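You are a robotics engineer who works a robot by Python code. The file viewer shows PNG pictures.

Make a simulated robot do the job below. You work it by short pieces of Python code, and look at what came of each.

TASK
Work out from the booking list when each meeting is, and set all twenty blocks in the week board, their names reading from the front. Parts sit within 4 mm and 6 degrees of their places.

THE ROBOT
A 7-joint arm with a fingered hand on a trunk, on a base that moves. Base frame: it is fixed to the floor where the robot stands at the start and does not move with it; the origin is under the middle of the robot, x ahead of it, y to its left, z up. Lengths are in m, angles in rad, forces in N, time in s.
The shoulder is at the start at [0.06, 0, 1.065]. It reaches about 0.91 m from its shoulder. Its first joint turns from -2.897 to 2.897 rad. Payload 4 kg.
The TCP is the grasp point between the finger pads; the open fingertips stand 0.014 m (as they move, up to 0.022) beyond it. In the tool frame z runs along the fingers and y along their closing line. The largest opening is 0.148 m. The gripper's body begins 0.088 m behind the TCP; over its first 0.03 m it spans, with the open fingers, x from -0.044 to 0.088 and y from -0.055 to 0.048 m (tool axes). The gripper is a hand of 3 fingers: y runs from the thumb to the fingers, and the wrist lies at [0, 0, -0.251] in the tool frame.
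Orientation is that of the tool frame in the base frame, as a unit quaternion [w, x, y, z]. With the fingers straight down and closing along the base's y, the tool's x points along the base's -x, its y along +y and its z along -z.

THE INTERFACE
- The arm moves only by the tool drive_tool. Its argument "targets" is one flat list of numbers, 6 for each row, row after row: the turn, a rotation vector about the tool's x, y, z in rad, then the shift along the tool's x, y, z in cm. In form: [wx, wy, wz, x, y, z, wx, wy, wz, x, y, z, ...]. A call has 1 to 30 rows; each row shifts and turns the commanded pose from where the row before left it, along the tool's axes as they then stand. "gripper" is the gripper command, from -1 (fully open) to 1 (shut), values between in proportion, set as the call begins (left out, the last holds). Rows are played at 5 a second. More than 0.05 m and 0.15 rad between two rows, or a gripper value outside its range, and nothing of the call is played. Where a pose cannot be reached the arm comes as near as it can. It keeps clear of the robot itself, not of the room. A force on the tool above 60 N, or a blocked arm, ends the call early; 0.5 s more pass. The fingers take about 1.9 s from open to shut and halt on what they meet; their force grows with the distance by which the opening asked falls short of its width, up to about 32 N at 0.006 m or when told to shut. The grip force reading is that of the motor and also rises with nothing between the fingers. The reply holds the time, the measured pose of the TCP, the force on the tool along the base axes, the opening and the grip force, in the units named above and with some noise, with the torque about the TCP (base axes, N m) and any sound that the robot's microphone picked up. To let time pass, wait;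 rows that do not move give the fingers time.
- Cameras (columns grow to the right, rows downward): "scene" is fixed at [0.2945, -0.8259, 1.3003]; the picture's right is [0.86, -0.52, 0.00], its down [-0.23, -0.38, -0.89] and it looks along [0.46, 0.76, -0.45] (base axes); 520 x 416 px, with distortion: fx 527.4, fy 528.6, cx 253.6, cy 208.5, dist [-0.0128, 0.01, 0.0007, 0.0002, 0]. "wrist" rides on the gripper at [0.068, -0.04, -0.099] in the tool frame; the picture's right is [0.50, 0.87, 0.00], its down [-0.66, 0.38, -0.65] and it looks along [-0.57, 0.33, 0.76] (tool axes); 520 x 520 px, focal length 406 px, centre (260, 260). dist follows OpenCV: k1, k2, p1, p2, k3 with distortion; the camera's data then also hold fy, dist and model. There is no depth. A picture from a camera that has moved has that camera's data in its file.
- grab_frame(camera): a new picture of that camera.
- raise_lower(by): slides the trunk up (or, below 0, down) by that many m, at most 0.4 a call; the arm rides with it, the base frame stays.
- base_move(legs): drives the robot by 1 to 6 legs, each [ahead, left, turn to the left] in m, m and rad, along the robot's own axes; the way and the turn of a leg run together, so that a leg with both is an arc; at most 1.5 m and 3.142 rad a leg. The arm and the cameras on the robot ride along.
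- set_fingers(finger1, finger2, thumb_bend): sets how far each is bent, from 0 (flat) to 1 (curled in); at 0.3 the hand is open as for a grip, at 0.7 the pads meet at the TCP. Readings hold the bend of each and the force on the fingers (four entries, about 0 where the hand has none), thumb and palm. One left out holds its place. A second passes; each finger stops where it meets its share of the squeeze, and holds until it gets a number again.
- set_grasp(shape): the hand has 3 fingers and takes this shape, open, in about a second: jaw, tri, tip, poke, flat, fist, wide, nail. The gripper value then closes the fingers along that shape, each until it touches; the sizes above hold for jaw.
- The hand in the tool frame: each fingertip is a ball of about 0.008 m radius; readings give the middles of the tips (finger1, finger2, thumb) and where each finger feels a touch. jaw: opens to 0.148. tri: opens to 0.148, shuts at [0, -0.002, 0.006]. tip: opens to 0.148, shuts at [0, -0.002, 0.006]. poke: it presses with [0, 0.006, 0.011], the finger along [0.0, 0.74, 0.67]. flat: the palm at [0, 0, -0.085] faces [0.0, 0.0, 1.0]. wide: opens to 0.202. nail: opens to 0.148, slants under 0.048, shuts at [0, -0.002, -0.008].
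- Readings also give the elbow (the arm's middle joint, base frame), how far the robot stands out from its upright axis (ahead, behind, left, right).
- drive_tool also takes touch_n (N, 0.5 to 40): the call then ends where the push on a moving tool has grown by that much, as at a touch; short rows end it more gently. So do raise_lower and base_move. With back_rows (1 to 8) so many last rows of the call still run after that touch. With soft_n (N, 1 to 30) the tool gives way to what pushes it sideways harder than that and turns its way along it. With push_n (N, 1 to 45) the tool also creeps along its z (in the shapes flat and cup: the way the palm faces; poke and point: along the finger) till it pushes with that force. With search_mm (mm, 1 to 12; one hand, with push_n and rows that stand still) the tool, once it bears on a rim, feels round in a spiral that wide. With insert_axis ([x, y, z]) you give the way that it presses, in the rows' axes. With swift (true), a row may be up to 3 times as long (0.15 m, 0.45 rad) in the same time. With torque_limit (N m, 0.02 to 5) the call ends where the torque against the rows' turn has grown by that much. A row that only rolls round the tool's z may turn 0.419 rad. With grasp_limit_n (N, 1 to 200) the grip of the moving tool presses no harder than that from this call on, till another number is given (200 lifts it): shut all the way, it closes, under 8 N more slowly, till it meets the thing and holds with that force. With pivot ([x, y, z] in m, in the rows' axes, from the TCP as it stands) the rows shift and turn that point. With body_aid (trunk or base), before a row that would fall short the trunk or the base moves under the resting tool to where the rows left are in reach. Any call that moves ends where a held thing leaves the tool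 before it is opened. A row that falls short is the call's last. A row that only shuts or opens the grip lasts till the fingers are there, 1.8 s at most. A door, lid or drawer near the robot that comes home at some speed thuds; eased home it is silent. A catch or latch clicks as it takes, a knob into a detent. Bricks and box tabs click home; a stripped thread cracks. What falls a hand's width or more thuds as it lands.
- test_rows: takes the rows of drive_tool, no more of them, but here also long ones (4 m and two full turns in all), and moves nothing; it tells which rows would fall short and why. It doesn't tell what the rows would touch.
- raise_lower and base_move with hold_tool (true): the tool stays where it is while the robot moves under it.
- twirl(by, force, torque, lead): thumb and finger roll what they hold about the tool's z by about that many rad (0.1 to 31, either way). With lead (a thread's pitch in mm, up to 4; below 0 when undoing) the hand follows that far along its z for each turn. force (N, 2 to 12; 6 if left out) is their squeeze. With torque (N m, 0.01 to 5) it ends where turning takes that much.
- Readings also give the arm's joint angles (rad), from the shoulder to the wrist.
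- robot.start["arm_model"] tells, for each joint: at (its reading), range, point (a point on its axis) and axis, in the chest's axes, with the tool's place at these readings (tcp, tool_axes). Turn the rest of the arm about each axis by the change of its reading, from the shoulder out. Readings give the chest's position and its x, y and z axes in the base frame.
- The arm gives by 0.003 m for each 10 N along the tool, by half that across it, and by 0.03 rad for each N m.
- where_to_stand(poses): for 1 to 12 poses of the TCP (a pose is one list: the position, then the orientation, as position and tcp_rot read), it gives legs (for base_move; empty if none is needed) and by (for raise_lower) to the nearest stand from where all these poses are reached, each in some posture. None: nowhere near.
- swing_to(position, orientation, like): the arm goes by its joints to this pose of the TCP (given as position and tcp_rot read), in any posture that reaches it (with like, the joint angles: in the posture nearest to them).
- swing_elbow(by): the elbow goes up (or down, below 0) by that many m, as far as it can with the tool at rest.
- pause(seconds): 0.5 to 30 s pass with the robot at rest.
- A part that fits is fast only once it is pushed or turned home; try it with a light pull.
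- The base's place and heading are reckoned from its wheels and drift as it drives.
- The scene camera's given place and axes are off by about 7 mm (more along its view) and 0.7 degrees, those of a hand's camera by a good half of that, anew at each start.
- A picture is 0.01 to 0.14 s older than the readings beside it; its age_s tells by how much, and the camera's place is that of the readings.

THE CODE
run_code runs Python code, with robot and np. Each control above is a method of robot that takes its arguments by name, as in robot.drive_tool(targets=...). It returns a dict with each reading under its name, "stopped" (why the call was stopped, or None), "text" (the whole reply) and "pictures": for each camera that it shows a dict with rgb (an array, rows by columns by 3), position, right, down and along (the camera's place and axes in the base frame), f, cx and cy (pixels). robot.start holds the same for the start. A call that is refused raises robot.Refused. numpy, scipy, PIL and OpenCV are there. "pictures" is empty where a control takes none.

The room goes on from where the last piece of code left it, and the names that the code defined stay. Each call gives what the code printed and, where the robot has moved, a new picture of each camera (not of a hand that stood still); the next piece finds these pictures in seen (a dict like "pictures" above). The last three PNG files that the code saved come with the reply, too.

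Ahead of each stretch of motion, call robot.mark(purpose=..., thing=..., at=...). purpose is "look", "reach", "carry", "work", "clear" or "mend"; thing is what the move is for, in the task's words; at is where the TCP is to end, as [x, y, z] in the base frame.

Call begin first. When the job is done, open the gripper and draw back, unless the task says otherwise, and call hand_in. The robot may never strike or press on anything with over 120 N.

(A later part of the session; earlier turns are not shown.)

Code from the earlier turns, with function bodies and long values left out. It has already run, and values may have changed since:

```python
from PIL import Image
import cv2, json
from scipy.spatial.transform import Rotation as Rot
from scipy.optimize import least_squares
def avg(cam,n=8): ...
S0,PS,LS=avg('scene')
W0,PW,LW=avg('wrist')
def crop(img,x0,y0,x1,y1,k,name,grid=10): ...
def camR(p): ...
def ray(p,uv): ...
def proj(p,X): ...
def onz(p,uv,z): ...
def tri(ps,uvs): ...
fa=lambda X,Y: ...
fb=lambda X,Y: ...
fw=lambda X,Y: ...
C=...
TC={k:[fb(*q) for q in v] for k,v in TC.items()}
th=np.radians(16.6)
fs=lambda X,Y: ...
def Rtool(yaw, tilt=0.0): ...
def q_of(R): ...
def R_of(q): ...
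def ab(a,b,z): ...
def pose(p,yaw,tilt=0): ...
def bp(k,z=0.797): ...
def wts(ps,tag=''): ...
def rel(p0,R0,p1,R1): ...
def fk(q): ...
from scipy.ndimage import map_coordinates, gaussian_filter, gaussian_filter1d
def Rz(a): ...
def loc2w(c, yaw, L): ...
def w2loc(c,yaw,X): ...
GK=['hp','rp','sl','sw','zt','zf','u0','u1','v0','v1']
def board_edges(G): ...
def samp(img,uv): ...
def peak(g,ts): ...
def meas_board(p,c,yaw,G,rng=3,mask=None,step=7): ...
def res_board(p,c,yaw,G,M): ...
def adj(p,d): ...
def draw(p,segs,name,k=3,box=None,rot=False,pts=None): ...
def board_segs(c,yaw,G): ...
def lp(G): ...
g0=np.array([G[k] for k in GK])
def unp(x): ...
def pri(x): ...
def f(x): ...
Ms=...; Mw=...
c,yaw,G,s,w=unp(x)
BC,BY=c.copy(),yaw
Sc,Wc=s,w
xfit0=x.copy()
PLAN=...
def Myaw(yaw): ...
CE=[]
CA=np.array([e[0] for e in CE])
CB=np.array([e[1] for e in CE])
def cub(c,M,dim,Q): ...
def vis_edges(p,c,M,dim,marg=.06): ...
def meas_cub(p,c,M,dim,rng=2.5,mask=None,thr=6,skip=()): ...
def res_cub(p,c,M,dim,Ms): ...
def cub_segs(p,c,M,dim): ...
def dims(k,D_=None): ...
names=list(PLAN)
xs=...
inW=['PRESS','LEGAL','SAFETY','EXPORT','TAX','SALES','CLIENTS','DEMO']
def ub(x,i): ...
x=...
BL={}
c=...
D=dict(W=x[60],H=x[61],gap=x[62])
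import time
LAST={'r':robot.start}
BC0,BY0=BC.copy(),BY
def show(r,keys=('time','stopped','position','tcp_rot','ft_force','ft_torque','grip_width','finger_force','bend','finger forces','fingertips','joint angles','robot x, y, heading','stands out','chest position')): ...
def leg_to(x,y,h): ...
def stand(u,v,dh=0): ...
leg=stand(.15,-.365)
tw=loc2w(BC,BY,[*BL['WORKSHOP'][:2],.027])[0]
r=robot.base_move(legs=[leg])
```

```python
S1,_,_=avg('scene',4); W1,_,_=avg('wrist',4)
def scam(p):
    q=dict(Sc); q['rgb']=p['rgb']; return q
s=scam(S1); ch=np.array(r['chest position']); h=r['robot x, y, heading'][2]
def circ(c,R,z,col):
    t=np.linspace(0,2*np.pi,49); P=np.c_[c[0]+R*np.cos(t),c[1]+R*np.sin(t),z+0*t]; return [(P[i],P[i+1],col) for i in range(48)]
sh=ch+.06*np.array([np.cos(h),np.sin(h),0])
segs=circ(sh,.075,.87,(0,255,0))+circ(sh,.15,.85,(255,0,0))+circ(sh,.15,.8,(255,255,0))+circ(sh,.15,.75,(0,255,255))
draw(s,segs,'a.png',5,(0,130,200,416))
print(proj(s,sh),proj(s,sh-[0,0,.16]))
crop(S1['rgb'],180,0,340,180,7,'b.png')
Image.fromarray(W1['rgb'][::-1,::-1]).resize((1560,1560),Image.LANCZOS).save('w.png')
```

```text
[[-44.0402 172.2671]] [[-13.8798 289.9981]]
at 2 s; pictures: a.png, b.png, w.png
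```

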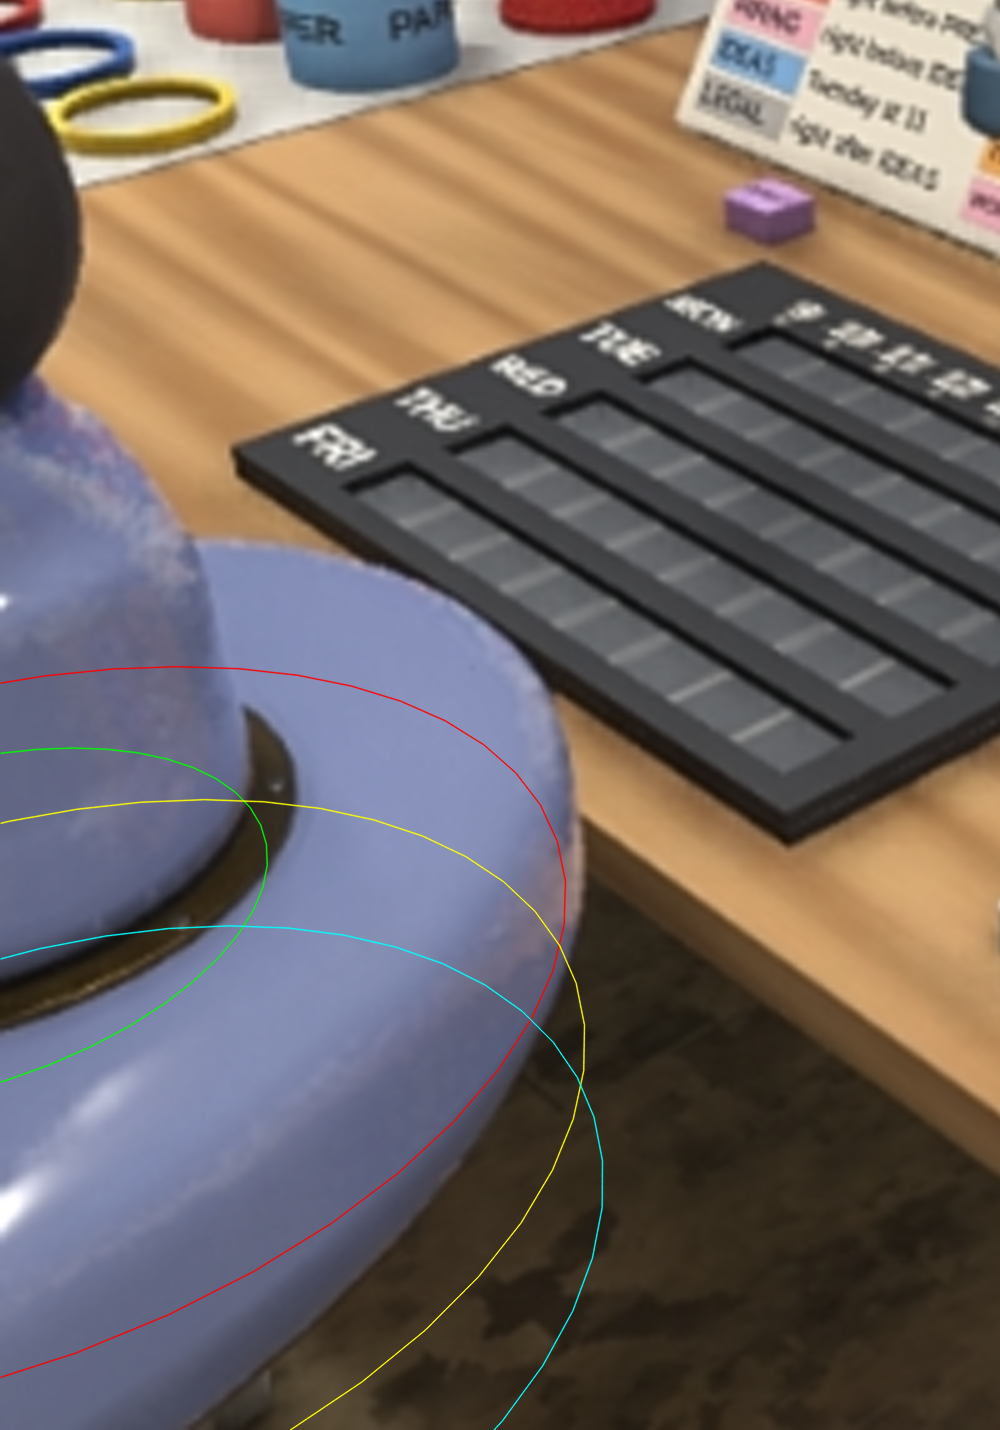

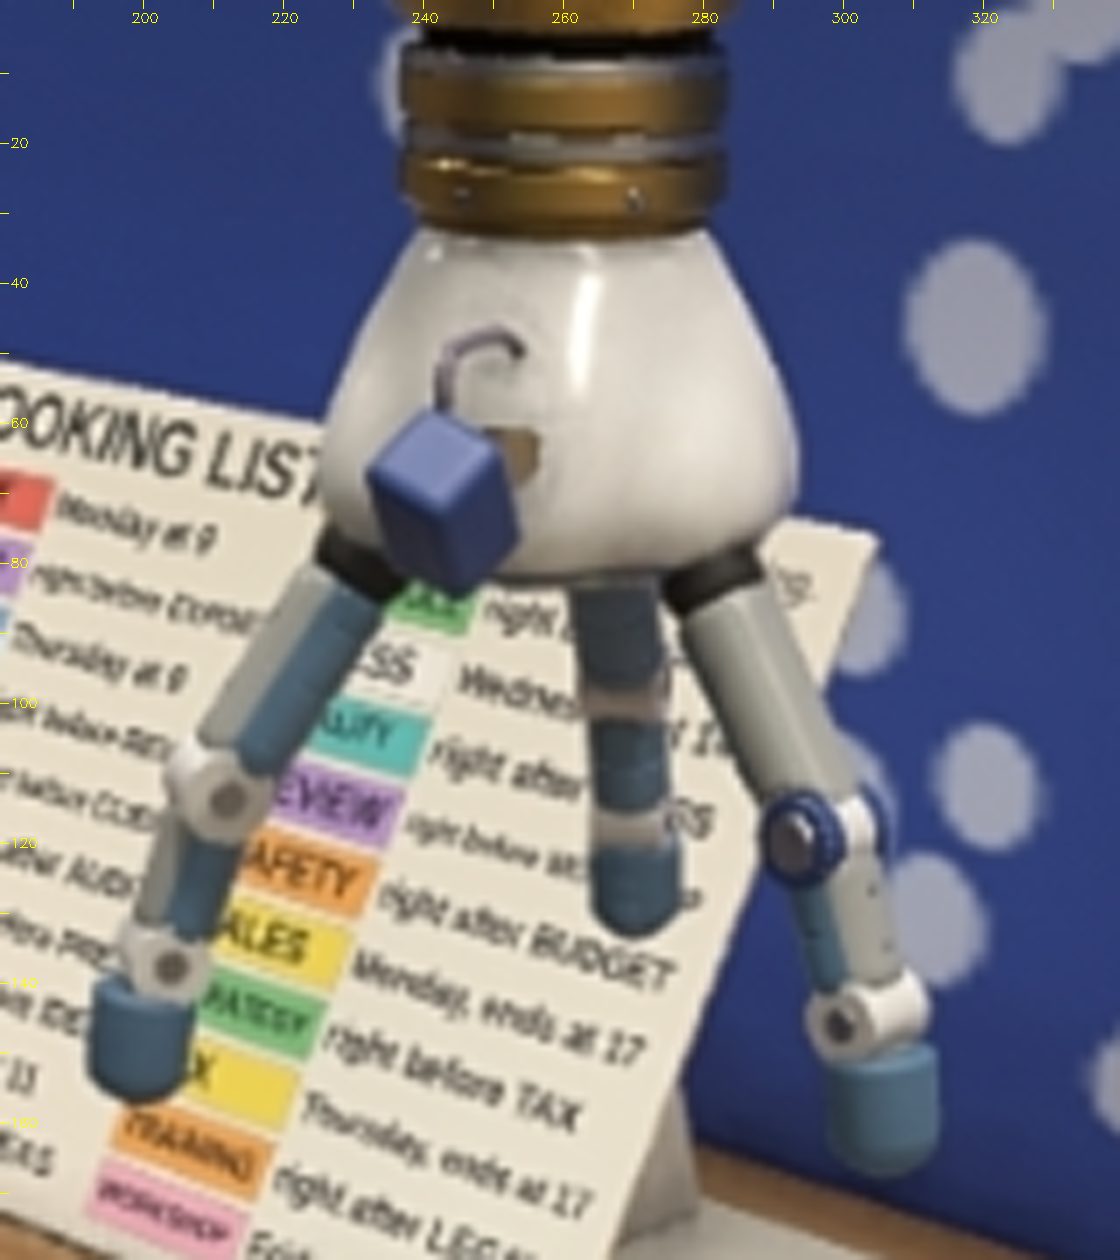

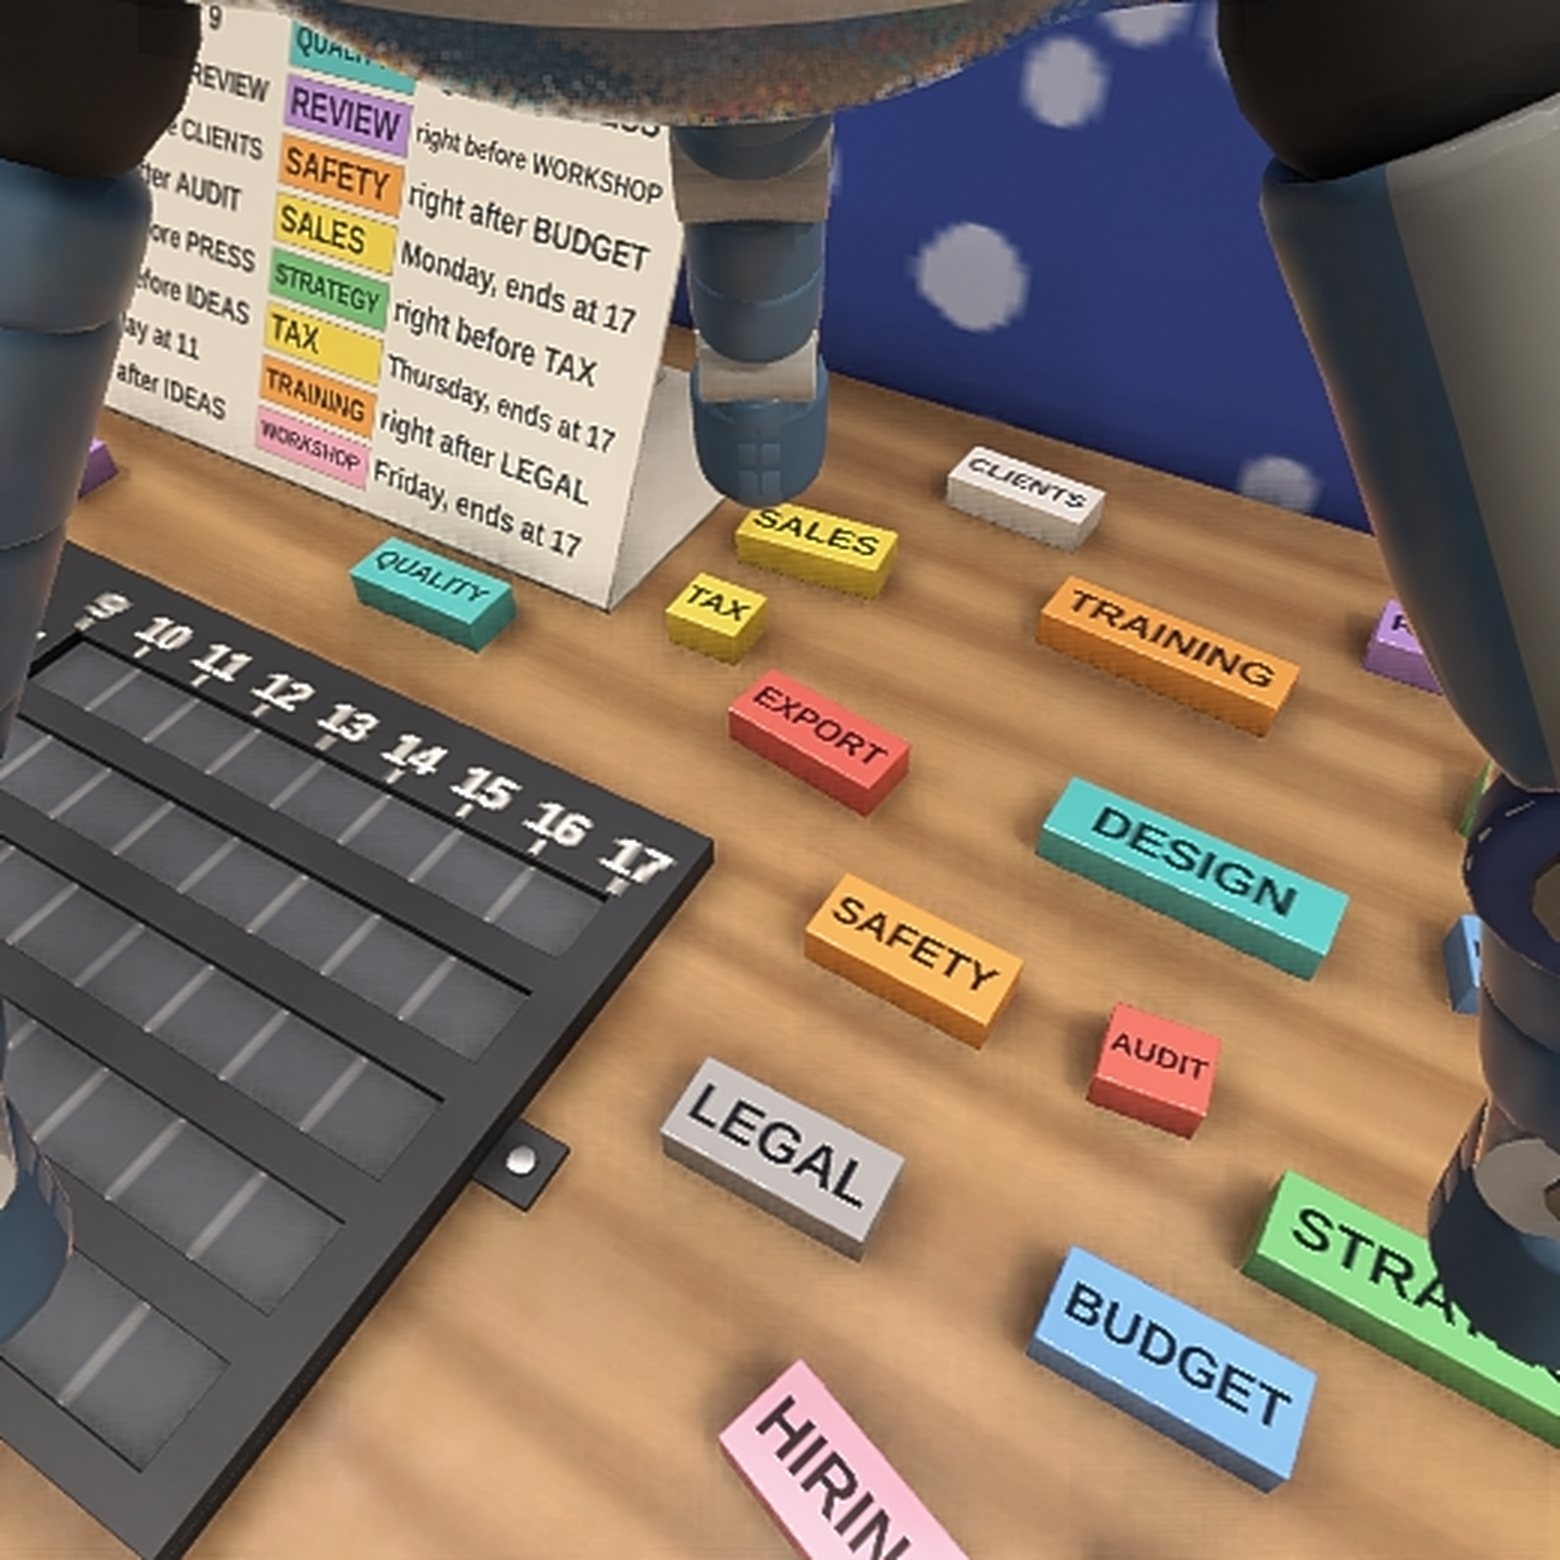

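```python
def cur():
    r=LAST['r']; return np.array(r['position']),R_of(r['tcp_rot'])
def rows_for(poses,p0=None,R0=None):
    if p0 is None: p0,R0=cur()
    out=[]
    for p,R in poses:
        out+=rel(p0,R0,p,R); p0,R0=np.array(p),R
    return [float(v) for v in out]
Rc=Rz(h); o=np.array([ch[0],ch[1],0])
Rd=Rc@np.diag([-1.,1,-1])
def chp(x,y,z): return o+Rc@[x,y,z]
for z,pitch in [(0.70,80),(0.62,80),(0.76,80),(0.80,70),(0.84,70),(0.88,60)]:
    Rb=Rc@Rot.from_rotvec([0,np.radians(pitch),0]).as_matrix()@np.diag([-1.,1,-1])
    xs=np.arange(.30,.02,-.01)
    P=[(chp(.45,0,.75),Rd)]+[(chp(x,0,z),Rb) for x in xs]
    t=robot.test_rows(targets=rows_for(P))['text']; print(z,pitch,Rc.T@Rb[:,2],t[:420].replace('\n',' | '),'\n')
```

```text
0.7 80 [-0.9848 -0.     -0.1736] every row is in reach | fingertips at the last pose, as now bent (base frame): [[0.236, -0.154, 0.768], [0.26, -0.147, 0.628], [0.281, -0.269, 0.698]] 

0.62 80 [-0.9848 -0.     -0.1736] every row is in reach | fingertips at the last pose, as now bent (base frame): [[0.236, -0.154, 0.688], [0.26, -0.147, 0.548], [0.281, -0.269, 0.618]] 

0.76 80 [-0.9848 -0.     -0.1736] would fall short: row 12, 13, 14, 15, 16, 17, 18, 19, 20, 21, 22, 23, 24, 25, 26, 27, 28, 29 (row 12: the arm would meet the robot's body; short by 0.01 m and 0.0 rad; the last pose is in reach with the trunk moved by -0.45 m; with body_aid the robot looks for a place from which the rows are in reach) | fingertips at the last pose, as now bent (base frame): [[0.236, -0.154, 0.828], [0.26, -0.147, 0.688], [0.281, -0.269 

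0.8 70 [-0.9397  0.     -0.342 ] would fall short: row 11, 12, 13, 14, 15, 16, 17, 18, 19, 20, 21, 22, 23, 24, 25, 26, 27, 28, 29 (row 11: the arm would meet the robot's body; short by 0.012 m and 0.0 rad; the last pose is in reach with the trunk moved by -0.4 m; with body_aid the robot looks for a place from which the rows are in reach) | fingertips at the last pose, as now bent (base frame): [[0.224, -0.157, 0.864], [0.271, -0.144, 0.73], [0.28, -0. 

0.84 70 [-0.9397  0.     -0.342 ] would fall short: row 11, 12, 13, 14, 15, 16, 17, 18, 19, 20, 21, 22, 23, 24, 25, 26, 27, 28, 29 (row 11: the arm would meet the robot's body; short by 0.01 m and 0.0 rad; the last pose is in reach with the trunk moved by -0.4 m; with body_aid the robot looks for a place from which the rows are in reach) | fingertips at the last pose, as now bent (base frame): [[0.224, -0.157, 0.904], [0.271, -0.144, 0.77], [0.28, -0.2 

0.88 60 [-0.866  0.    -0.5  ] would fall short: row 13, 14, 15, 16, 17, 18, 19, 20, 21, 22, 23, 24, 25, 26, 27, 28, 29 (row 13: the arm would meet the robot's body; short by 0.007 m and 0.0 rad; the last pose is in reach with the trunk moved by -0.35 m; with body_aid the robot looks for a place from which the rows are in reach) | fingertips at the last pose, as now bent (base frame): [[0.213, -0.16, 0.938], [0.281, -0.141, 0.815], [0.28, -0.269, 0.
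at 2 s; pictures: scene, wrist
```

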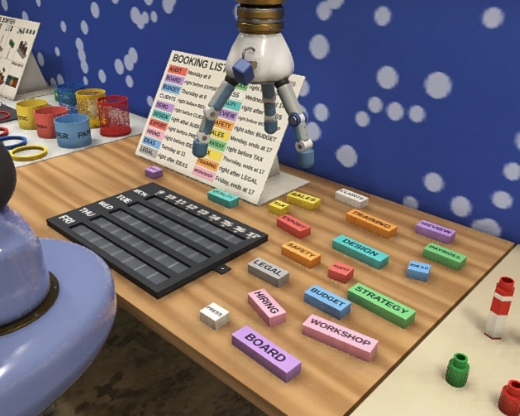

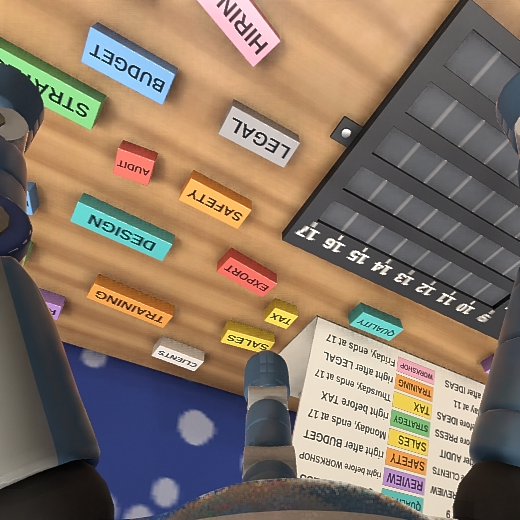

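```python
import re
def first_bad(P):
    t=robot.test_rows(targets=rows_for(P))['text']
    m=re.search(r'\(row (\d+): ([^;]*);',t)
    return (None,'ok') if not m else (int(m.group(1))-1,m.group(2))
Rb=Rc@Rot.from_rotvec([0,np.radians(85),0]).as_matrix()@np.diag([-1.,1,-1])
for y in [-.3,-.2,-.1,0,.1,.2,.3]:
    xs=np.arange(.30,-.25,-.02)
    P=[(chp(.45,y,.72),Rd)]+[(chp(x,y,.68),Rb) for x in xs]
    i,why=first_bad(P); print('y',y,None if i is None else round(xs[i-1],3),why)
Rb=Rc@Rot.from_rotvec([0,np.radians(90),0]).as_matrix()@np.diag([-1.,1,-1])
for x in [.02,.08,.14]:
  for y in [-.15,0,.15]:
    zs=np.arange(.66,.84,.007)
    P=[(chp(.45,y,.7),Rd),(chp(.3,y,.66),Rb)]+[(chp(x,y,z),Rb) for z in zs]
    i,why=first_bad(P); print('x,y',x,y,None if i is None else round(zs[i-2]+.079,3),why)
```

```text
y -0.3 0.3 joint 6 at its end (1 is at the shoulder)
y -0.2 None ok
y -0.1 -0.1 the arm would meet the robot's body
y 0 -0.1 the arm would meet the robot's body
y 0.1 -0.1 the arm would meet the robot's body
y 0.2 -0.22 the arm would meet the robot's body
y 0.3 0.3 joint 6 at its end (1 is at the shoulder)
x,y 0.02 -0.15 0.914 joint 6 at its end (1 is at the shoulder)
x,y 0.02 0 0.914 joint 6 at its end (1 is at the shoulder)
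x,y 0.02 0.15 0.914 joint 6 at its end (1 is at the shoulder)
x,y 0.08 -0.15 0.914 joint 6 at its end (1 is at the shoulder)
x,y 0.08 0 0.914 joint 6 at its end (1 is at the shoulder)
x,y 0.08 0.15 0.914 joint 6 at its end (1 is at the shoulder)
x,y 0.14 -0.15 0.914 joint 6 at its end (1 is at the shoulder)
x,y 0.14 0 0.914 joint 6 at its end (1 is at the shoulder)
x,y 0.14 0.15 0.914 joint 6 at its end (1 is at the shoulder)
at 2 s; pictures: scene, wrist
```

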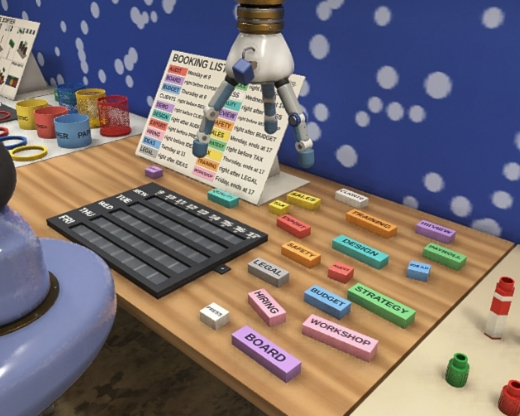

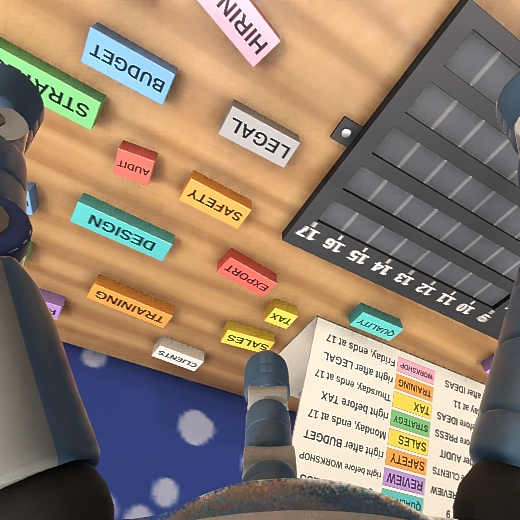

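```python
Rb=Rc@Rot.from_rotvec([0,np.radians(80),0]).as_matrix()@np.diag([-1.,1,-1])
for x,y in [(0.0,0),(.06,0),(.15,0),(.06,-.12),(.06,.12),(.06,-.2),(0.06,.2)]:
    zs=np.arange(.68,.81,.005)
    P=[(chp(.45,y,.75),Rd),(chp(.3,y,.68),Rb),(chp(.2,y,.68),Rb)]+[(chp(x,y,z),Rb) for z in zs]
    i,why=first_bad(P); print('x,y',x,y,None if i is None else round(zs[i-3]+.076,3),why)
# register board in W1 : SE2+z
def hand_mask(p): 
    return None
w=adj(W1,xfit0[20:26])
x=np.r_[BC,BY]
for rng in(5,3,1.5):
    M=meas_board(w,x[:3],x[3],G,rng)
    x=least_squares(lambda x:res_board(w,x[:3],x[3],G,M)/.3,x,x_scale=.01,loss='cauchy').x
    e=res_board(w,x[:3],x[3],G,M);print(x-np.r_[BC,BY],len(M),np.median(abs(e)))
draw(w,board_segs(x[:3],x[3],G)+sum([cub_segs(w,loc2w(x[:3],x[3],[*BL[k][:2],D['H']])[0],Myaw(x[3]+BL[k][2]),dims(k)) for k in names],[]),'a.png',3,rot=True)
BC,BY=x[:3],x[3]
```

```text
x,y 0.0 0 0.786 the arm would meet the robot's body
x,y 0.06 0 0.786 the arm would meet the robot's body
x,y 0.15 0 0.816 the arm would meet the robot's body
x,y 0.06 -0.12 0.816 the arm would meet the robot's body
x,y 0.06 0.12 0.786 the arm would meet the robot's body
x,y 0.06 -0.2 None ok
x,y 0.06 0.2 0.786 the arm would meet the robot's body
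[-0.0001  0.0032  0.0043  0.0029] 116 0.2535623768845465
[0.0009 0.0085 0.0003 0.0001] 201 0.22057937311611014
[ 0.001   0.0087  0.     -0.0001] 191 0.17916289811371483
at 2 s; pictures: scene, wrist, a.png
```

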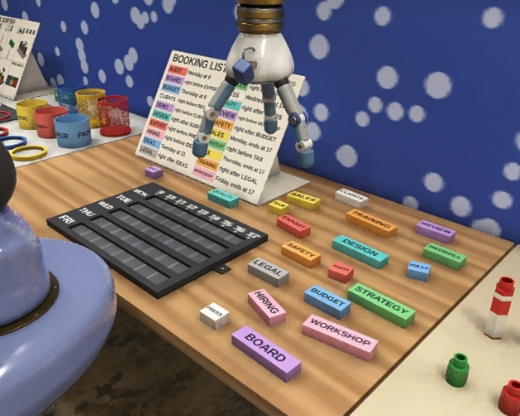

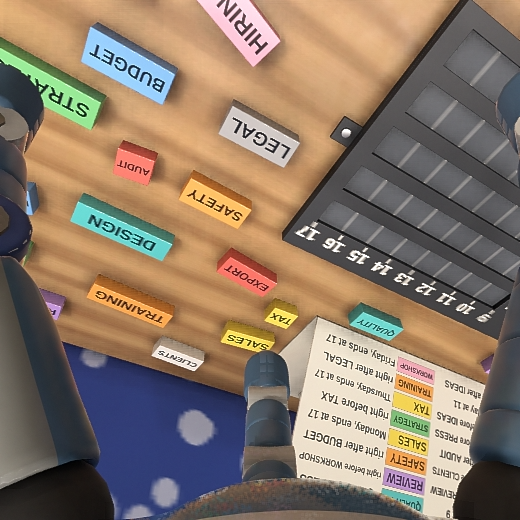

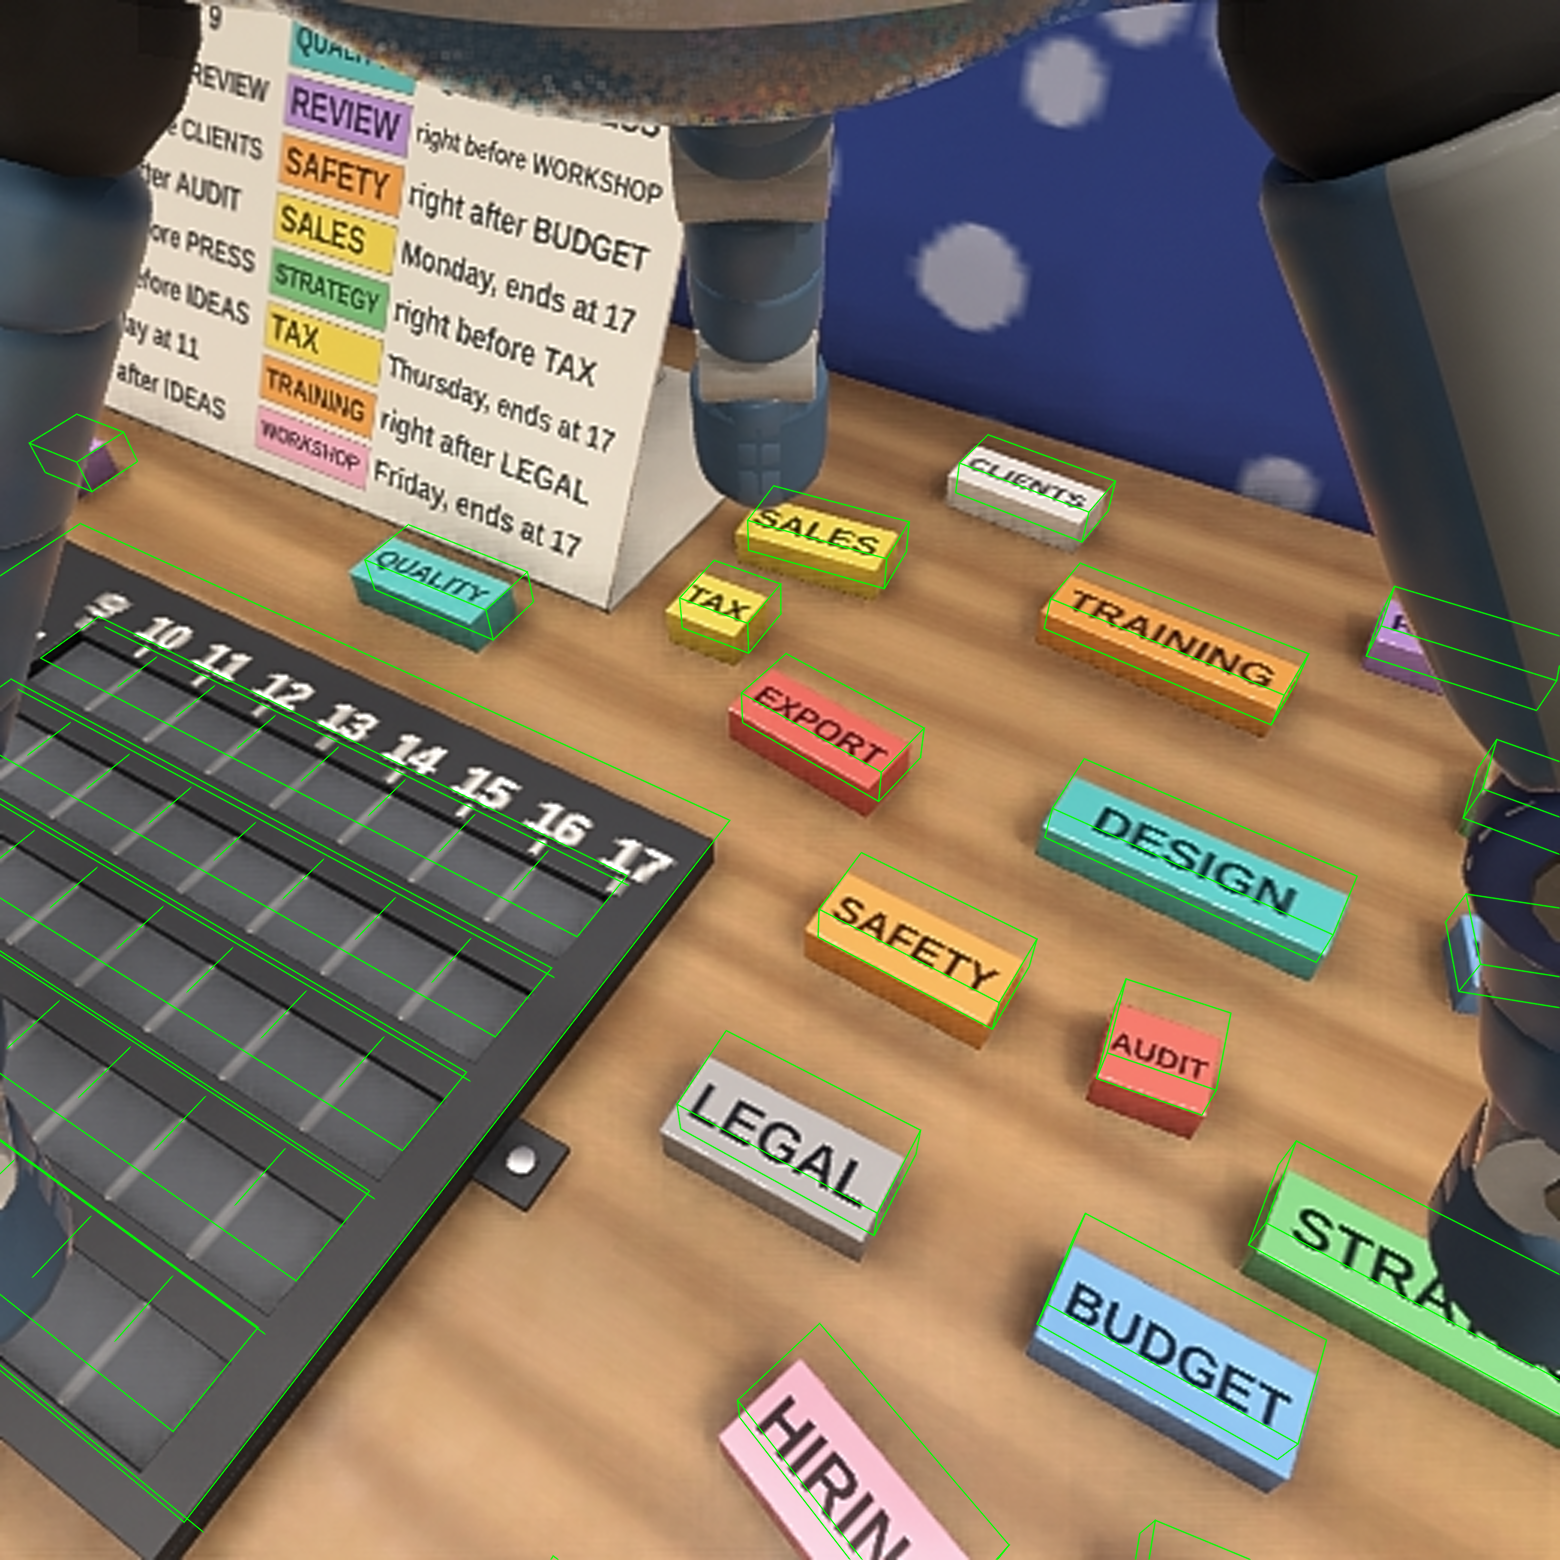

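```python
BC,BY=BC0.copy(),BY0
ZB={k:0. for k in names}   # height of each block's bottom above the table
HELD=[None]
def blk(k,bc=None,by=None):
    bc=BC if bc is None else bc; by=BY if by is None else by
    return loc2w(bc,by,[BL[k][0],BL[k][1],ZB[k]+D['H']])[0],Myaw(by+BL[k][2]),dims(k)
def poly_mask(p,c,M,dim,m,grow=0.):
    Q=np.array([[i,j,k] for i in(-1,1) for j in(-1,1) for k in(-1,1)]);X=cub(c,M,dim,Q)
    if ((X-p['position'])@camR(p))[:,2].min()<.02: return
    U=np.clip(proj(p,X),-3000,3000); hl=cv2.convexHull(np.round(U).astype(np.int32))
    cv2.fillConvexPoly(m,hl,1)
    if grow: cv2.polylines(m,[hl],True,1,int(2*grow+1))
def hand_mask(p,tips,grow=.003):
    m=np.zeros(p['rgb'].shape[:2],np.uint8)
    # camera in the tool frame (nominal)
    q=dict(position=CAMP,right=CAMR[:,0],down=CAMR[:,1],along=CAMR[:,2],f=406.2,cx=260,cy=260)
    for t,az in zip(tips,(30,150,270)):
        e=np.array([np.cos(np.radians(az)),np.sin(np.radians(az)),0]);t=np.array(t)
        b=e*.036+[0,0,-.088]; d=t-[0,0,.018]; mid=b*.35+d*.65+e*.007
        for P0,P1,rad in((t,d,.0102),(d,mid,.0105),(mid,b,.0115)):
            for s_ in np.linspace(0,1,14):
                X=P0*(1-s_)+P1*s_; c=(X-CAMP)@CAMR
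                if c[2]<.008: continue
                ph=np.linspace(0,2*np.pi,16,endpoint=False); n=c/np.linalg.norm(c); a=np.cross(n,[0,1,0]);a/=np.linalg.norm(a);b2=np.cross(n,a)
                Y=c+(rad+grow*min(1,c[2]/.1))*(np.outer(np.cos(ph),a)+np.outer(np.sin(ph),b2)); Y[:,2]=np.maximum(Y[:,2],.004)
                U=np.clip(Y[:,:2]/Y[:,2:]*406.2+260,-3000,3000); cv2.fillConvexPoly(m,cv2.convexHull(U.round().astype(np.int32)),1)
    m[474:]=1
    return m
pt,Rt=np.array(robot.start['position']),R_of(robot.start['tcp_rot'])
print(Rt.T@(W0['position']-pt),Rt.T@camR(W0))
pt,Rt=cur(); print(Rt.T@(W1['position']-pt),Rt.T@camR(W1))
CAMP=np.array([.0682,-.0394,-.0995]);CAMR=Rt.T@camR(W1)
def static_meas(p,bc,by,rng,hm,blocks=True,board=True,excl=()):
    ks=[k for k in names if k!=HELD[0]]; ms={}
    for k in ks:
        m=np.zeros(hm.shape,np.uint8); poly_mask(p,*blk(k,bc,by),m,grow=rng+1); ms[k]=m
    out={}
    if board:
        m=hm.copy()
        for k in ks: m|=ms[k]
        out['board']=meas_board(p,bc,by,G,rng,m)
    if blocks:
        dist={k:np.linalg.norm(blk(k,bc,by)[0]-p['position']) for k in ks}
        for k in ks:
            if k in excl or not ms[k].any(): continue
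            m=hm.copy()
            for j in ks:
                if dist[j]<dist[k]: m|=ms[j]
            mm=meas_cub(p,*blk(k,bc,by),rng=rng,mask=m)
            if mm: out[k]=mm
    return {k:v for k,v in out.items() if v}
def static_res(p,bc,by,MM):
    return np.concatenate([res_board(p,bc,by,G,m) if k=='board' else res_cub(p,*blk(k,bc,by),m) for k,m in MM.items()])
def coarse(p,hm,R=.025,yaws=(-.02,-.01,0,.01,.02),st=.0015):
    img=gaussian_filter(p['rgb'].astype(float),(1.5,1.5,0)); gy,gx=np.gradient(img,axis=(0,1))
    gx[hm>0]=0;gy[hm>0]=0
    segs=[s_ for s_,e in zip(board_segs(BC,BY,G),board_edges(G)) if e[3]!='farF']+sum([cub_segs(p,*blk(k)) for k in names if k!=HELD[0]],[])
    X=[];T=[]
    for a,b in segs:
        n=max(2,int(np.linalg.norm(b-a)/.012)); X+=list(a+np.outer((np.arange(n)+.5)/n,b-a)); T+=[(b-a)/np.linalg.norm(b-a)]*n
    X=np.array(X);T=np.array(T);ok=((X-p['position'])@camR(p))[:,2]>.05;X=X[ok];T=T[ok]
    U=proj(p,X);ok=(U>-20).all(1)&(U<540).all(1);X=X[ok];T=T[ok];U=U[ok]
    Dd=proj(p,X+1e-3*T)-U;Dd/=np.linalg.norm(Dd,axis=1,keepdims=True);c0=X.mean(0);best=(-1,)
    for dy in yaws:
        X1=(X-c0)@Rz(dy).T+c0
        for du in np.arange(-R,R+1e-9,st):
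            for dv in np.arange(-R,R+1e-9,st):
                U=np.round(proj(p,X1+[du,dv,0])).astype(int);ok=(U>=0).all(1)&(U<520).all(1);u,v=U[ok].T
                g=np.linalg.norm(-gx[v,u]*Dd[ok,1:2]+gy[v,u]*Dd[ok,0:1],axis=1);sc=np.sqrt(g).sum()
                if sc>best[0]: best=(sc,dy,du,dv)
    _,dy,du,dv=best
    return Rz(dy)@(BC-c0)+c0+[du,dv,0],BY+dy
def register(p,hm,bc,by,rngs=(4,2,1.5),freez=True,**kw):
    x=np.r_[bc,by];x0=x.copy()
    for rng in rngs:
        MM=static_meas(p,x[:3],x[3],rng,hm,**kw)
        x=least_squares(lambda x:np.r_[static_res(p,x[:3],x[3],MM)/.3,(x[2]-x0[2])/(.002 if freez else 1e-6)],x,x_scale=.01,loss='cauchy').x
    e=static_res(p,x[:3],x[3],MM); return x[:3],x[3],MM,e
def world_segs(p,bc,by): return board_segs(bc,by,G)+sum([cub_segs(p,*blk(k,bc,by)) for k in names if k!=HELD[0]],[])
t0=time.time()
hm=hand_mask(w,r['fingertips']); bc,by=coarse(w,hm); bc,by,MM,e=register(w,hm,bc,by); print(bc-BC,by-BY,len(e),np.median(abs(e)),time.time()-t0)
w2=dict(w);w2['rgb']=(w['rgb']*(1-.4*hm[...,None])+np.array([60,0,0])*hm[...,None]).astype(np.uint8)
draw(w2,world_segs(w,bc,by),'a.png',3,rot=True)
BC,BY=bc,by
```

```text
[ 0.0693 -0.0388 -0.1   ] [[ 0.498  -0.6553 -0.568 ]
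 [ 0.8672  0.3766  0.3258]
 [ 0.0005 -0.6548  0.7558]]
[ 0.0667 -0.0389 -0.1005] [[ 0.5005 -0.6553 -0.5658]
 [ 0.8657  0.3788  0.3272]
 [-0.0001 -0.6535  0.7569]]
[-0.0099  0.0054  0.0001] 0.0024942094921351354 2213 0.15739298084530695 4.986440896987915
at 2 s; pictures: a.png
```

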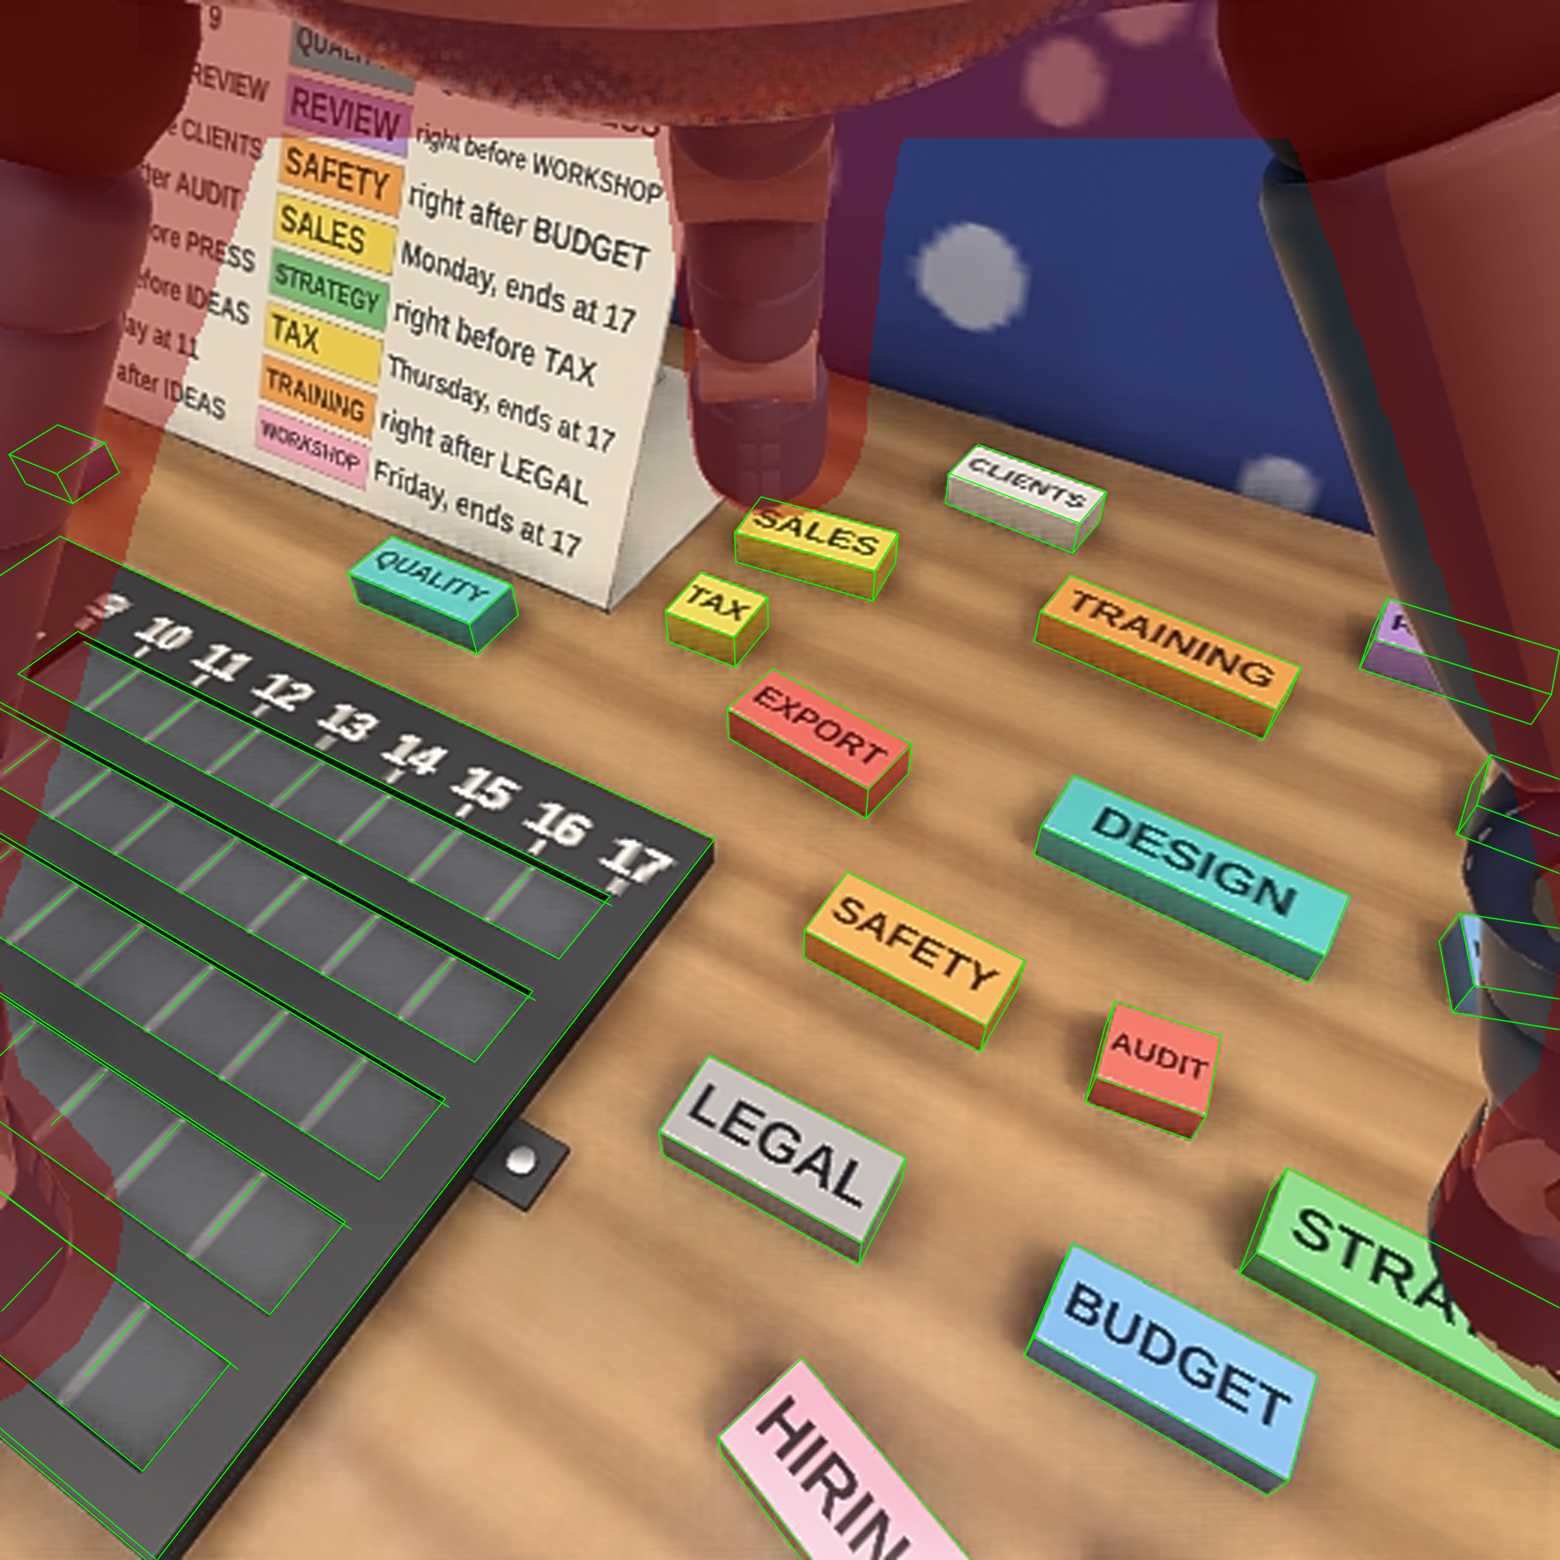

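```python
from scipy.spatial.transform import Slerp
from scipy.interpolate import PchipInterpolator
CAMP=np.array([.068,-.0393,-.0995])
c30,s30=np.cos(np.pi/6),.5; al=np.arccos(.7564)
CAMR=np.array([[s30,c30,0],[-np.cos(al)*c30,np.cos(al)*s30,-np.sin(al)],[-np.sin(al)*c30,np.sin(al)*s30,np.cos(al)]]).T
print(CAMR)
def tcp_of(p):
    R=camR(p)@CAMR.T; return p['position']-R@CAMP,R
print(tcp_of(W0),tcp_of(W1),cur(),r['pictures']['wrist']['position'] if r['pictures'] else None,W1['position'])
VIEWS=[dict(p=W0,r=robot.start,st=0),dict(p=W1,r=r,st=1)]
STAND=[1]
def snap(n=2):
    p,_,_=avg('wrist',n); VIEWS.append(dict(p=p,r=LAST['r'],st=STAND[0])); LAST['p']=p; return p
LAST['p']=W1
CMD={'p':tcp_of(W1)[0],'R':tcp_of(W1)[1]}
def spline(p0,R0,wps,R1,vmax=.045,wmax=.14,ease=True,rfrac=(0,1),n=None):
    P=np.array([p0]+list(wps),float)
    if len(P)>2:   # rounded corners: quadratic blends
        Q=[P[0]]
        for i in range(1,len(P)-1):
            a,b,c=P[i-1],P[i],P[i+1]; la,lc=np.linalg.norm(b-a),np.linalg.norm(c-b)
            da=min(la*(.6 if i==1 else .5),.06); dc=min(lc*(.6 if i==len(P)-2 else .5),.06)
            s0=b+(a-b)*da/max(la,1e-9); s1=b+(c-b)*dc/max(lc,1e-9)
            Q+=[(1-t)**2*s0+2*t*(1-t)*b+t*t*s1 for t in np.linspace(0,1,12)]
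        P=np.array(Q+[P[-1]])
    s=np.r_[0,np.cumsum(np.linalg.norm(np.diff(P,axis=0),axis=1)+1e-9)]; L=s[-1]
    rv=Rot.from_matrix(R0.T@R1).as_rotvec(); ang=np.linalg.norm(rv)
    for N in range(n or 1,31):
        if ease and N>2:
            k=min(3,N//2+.5); w_=np.array([min(1,(i+.6)/k,(N-i-.4)/k) for i in range(N)])
        else: w_=np.ones(N)
        f=np.cumsum(w_)/w_.sum(); fr=np.clip((f-rfrac[0])/(rfrac[1]-rfrac[0]),0,1)
        if L*np.diff(np.r_[0,f]).max()<=vmax and ang*np.diff(np.r_[0,fr]).max()<=wmax: break
    return [(np.array([np.interp(fi*L,s,P[:,j]) for j in range(3)]),R0@Rot.from_rotvec(rv*g).as_matrix()) for fi,g in zip(f,fr)]
def play(poses,test=True,**kw):
    rows=rows_for(poses,CMD['p'],CMD['R'])
    if test:
        t=robot.test_rows(targets=rows)['text']
        if not t.startswith('every row'): raise RuntimeError(t)
    r=robot.drive_tool(targets=rows,**kw); LAST['r']=r
    CMD['p'],CMD['R']=np.array(poses[-1][0]),poses[-1][1]
    if r['stopped']: print('STOPPED:',r['stopped'])
    return r
def go(wps,R1=None,vmax=.045,rfrac=(0,1),hold=0,n=None,ease=True,**kw):
    R1=CMD['R'] if R1 is None else R1
    P=spline(CMD['p'],CMD['R'],wps,R1,vmax,rfrac=rfrac,n=n,ease=ease); return play(P+[P[-1]]*hold,**kw)
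def err():
    p,R=tcp_of(LAST['p']); return 'meas-cmd mm',1e3*(p-CMD['p']),'mrad',1e3*Rot.from_matrix(R@CMD['R'].T).as_rotvec(),'read-cam mm',1e3*(np.array(LAST['r']['position'])-p)
c,M,dm=blk('WORKSHOP'); Rg=Rtool(BY+BL['WORKSHOP'][2])
pg=c+Rg@[0,.0078,0]
mid=pg+[0,0,.13]+.03*(-M[:,0])
r=go([mid],Rg,gripper=.19); print(r['text']); p=snap(); print(err())
```

```text
[[ 0.5    -0.6551 -0.5665]
 [ 0.866   0.3782  0.3271]
 [ 0.     -0.6541  0.7564]]
(array([ 0.4013, -0.1376,  1.0533]), array([[-1.    ,  0.0004,  0.0011],
       [ 0.0004,  1.    ,  0.0001],
       [-0.0011,  0.0001, -1.    ]])) (array([ 0.6574, -0.219 ,  1.0542]), array([[-0.9634, -0.268 , -0.0006],
       [-0.268 ,  0.9634, -0.0005],
       [ 0.0007, -0.0003, -1.    ]])) (array([ 0.6564, -0.2197,  1.0533]), array([[-0.9636, -0.2675,  0.    ],
       [-0.2675,  0.9636,  0.    ],
       [-0.    ,  0.    , -1.    ]])) None [ 0.6025 -0.275   1.1538]
time: 5.2
position: [0.7094, -0.3282, 0.9152]
tcp_rot: [-0.001, 0.538, 0.843, 0.002]
ft_force: [0.3, 0.1, 0.0]
ft_torque: [0.01, -0.01, 0.0]
grip_width: 0.0596
finger_force: 0.0
shape: jaw
bend: [0.54, 0.54, 0.54]
finger forces: [0.0, 0.1, 0.0, 0.0, 0.0, 0.1]
fingertips: [[0.0323, 0.0189, 0.0063], [-0.0316, 0.0189, 0.0062], [0.0, -0.038, 0.0065]]
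joint angles: [0.386, 0.459, -0.286, 1.848, 0.171, 0.859, -0.92]
elbow: [0.4715, -0.2122, 1.3538]
joints allow a turn about the tool's z of: [4.712, -3.142]
trunk travel left (down, up): [-0.5, 0.09]
robot x, y, heading: [0.2337, -0.1965, 0.271]
stands out: [0.48, 0.338, 0.323, 0.319]
chest position: [0.2339, -0.1956, 1.0639]
chest axes: [[0.9632, 0.2688, -0.0001], [-0.2688, 0.9632, 0.0], [0.0001, 0.0001, 1.0]]
('meas-cmd mm', array([ 0.3051,  0.2151, -2.0928]), 'mrad', array([4.8978, 1.0854, 1.8033]), 'read-cam mm', array([-0.3191, -0.6852, -0.7099]))
at 5 s; pictures: scene, wrist
```

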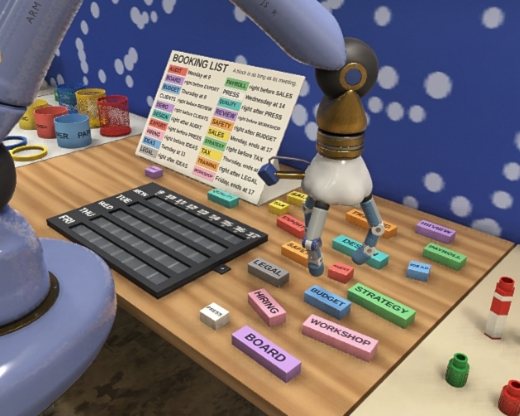

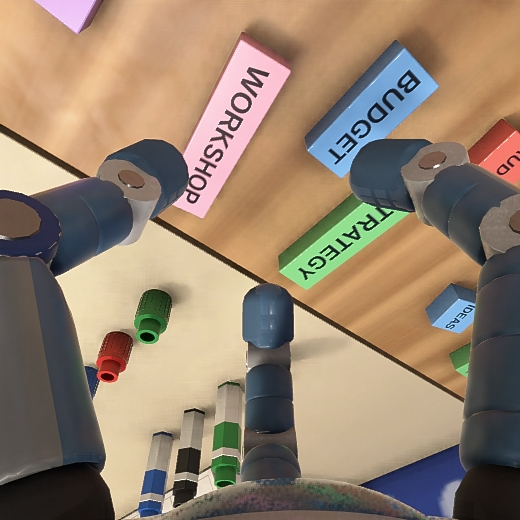

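```python
p2=p
S2,_,_=avg('scene',4)
crop(S2['rgb'],250,140,410,290,7,'b.png')
crop(p['rgb'],80,110,490,400,4,'c.png')
w=adj(p,xfit0[20:26]); hm=hand_mask(w,r['fingertips'],.005)
bc,by=coarse(w,hm,R=.012,yaws=(0,)); bc,by,MM,e=register(w,hm,bc,by); print(bc-BC,by-BY,len(e),np.median(abs(e)),{k:len(v) for k,v in MM.items()})
print(blk('WORKSHOP',bc,by)[0]-blk('WORKSHOP')[0])
draw(w,world_segs(w,bc,by),'a.png',3,rot=True)
```

```text
[ 0.0025 -0.0034  0.002 ] -0.0010294375572656445 497 0.1747178401021347 {'AUDIT': 46, 'BOARD': 39, 'BUDGET': 170, 'STRATEGY': 93, 'WORKSHOP': 149}
[ 0.0021 -0.0035  0.002 ]
at 5 s; pictures: b.png, c.png, a.png
```

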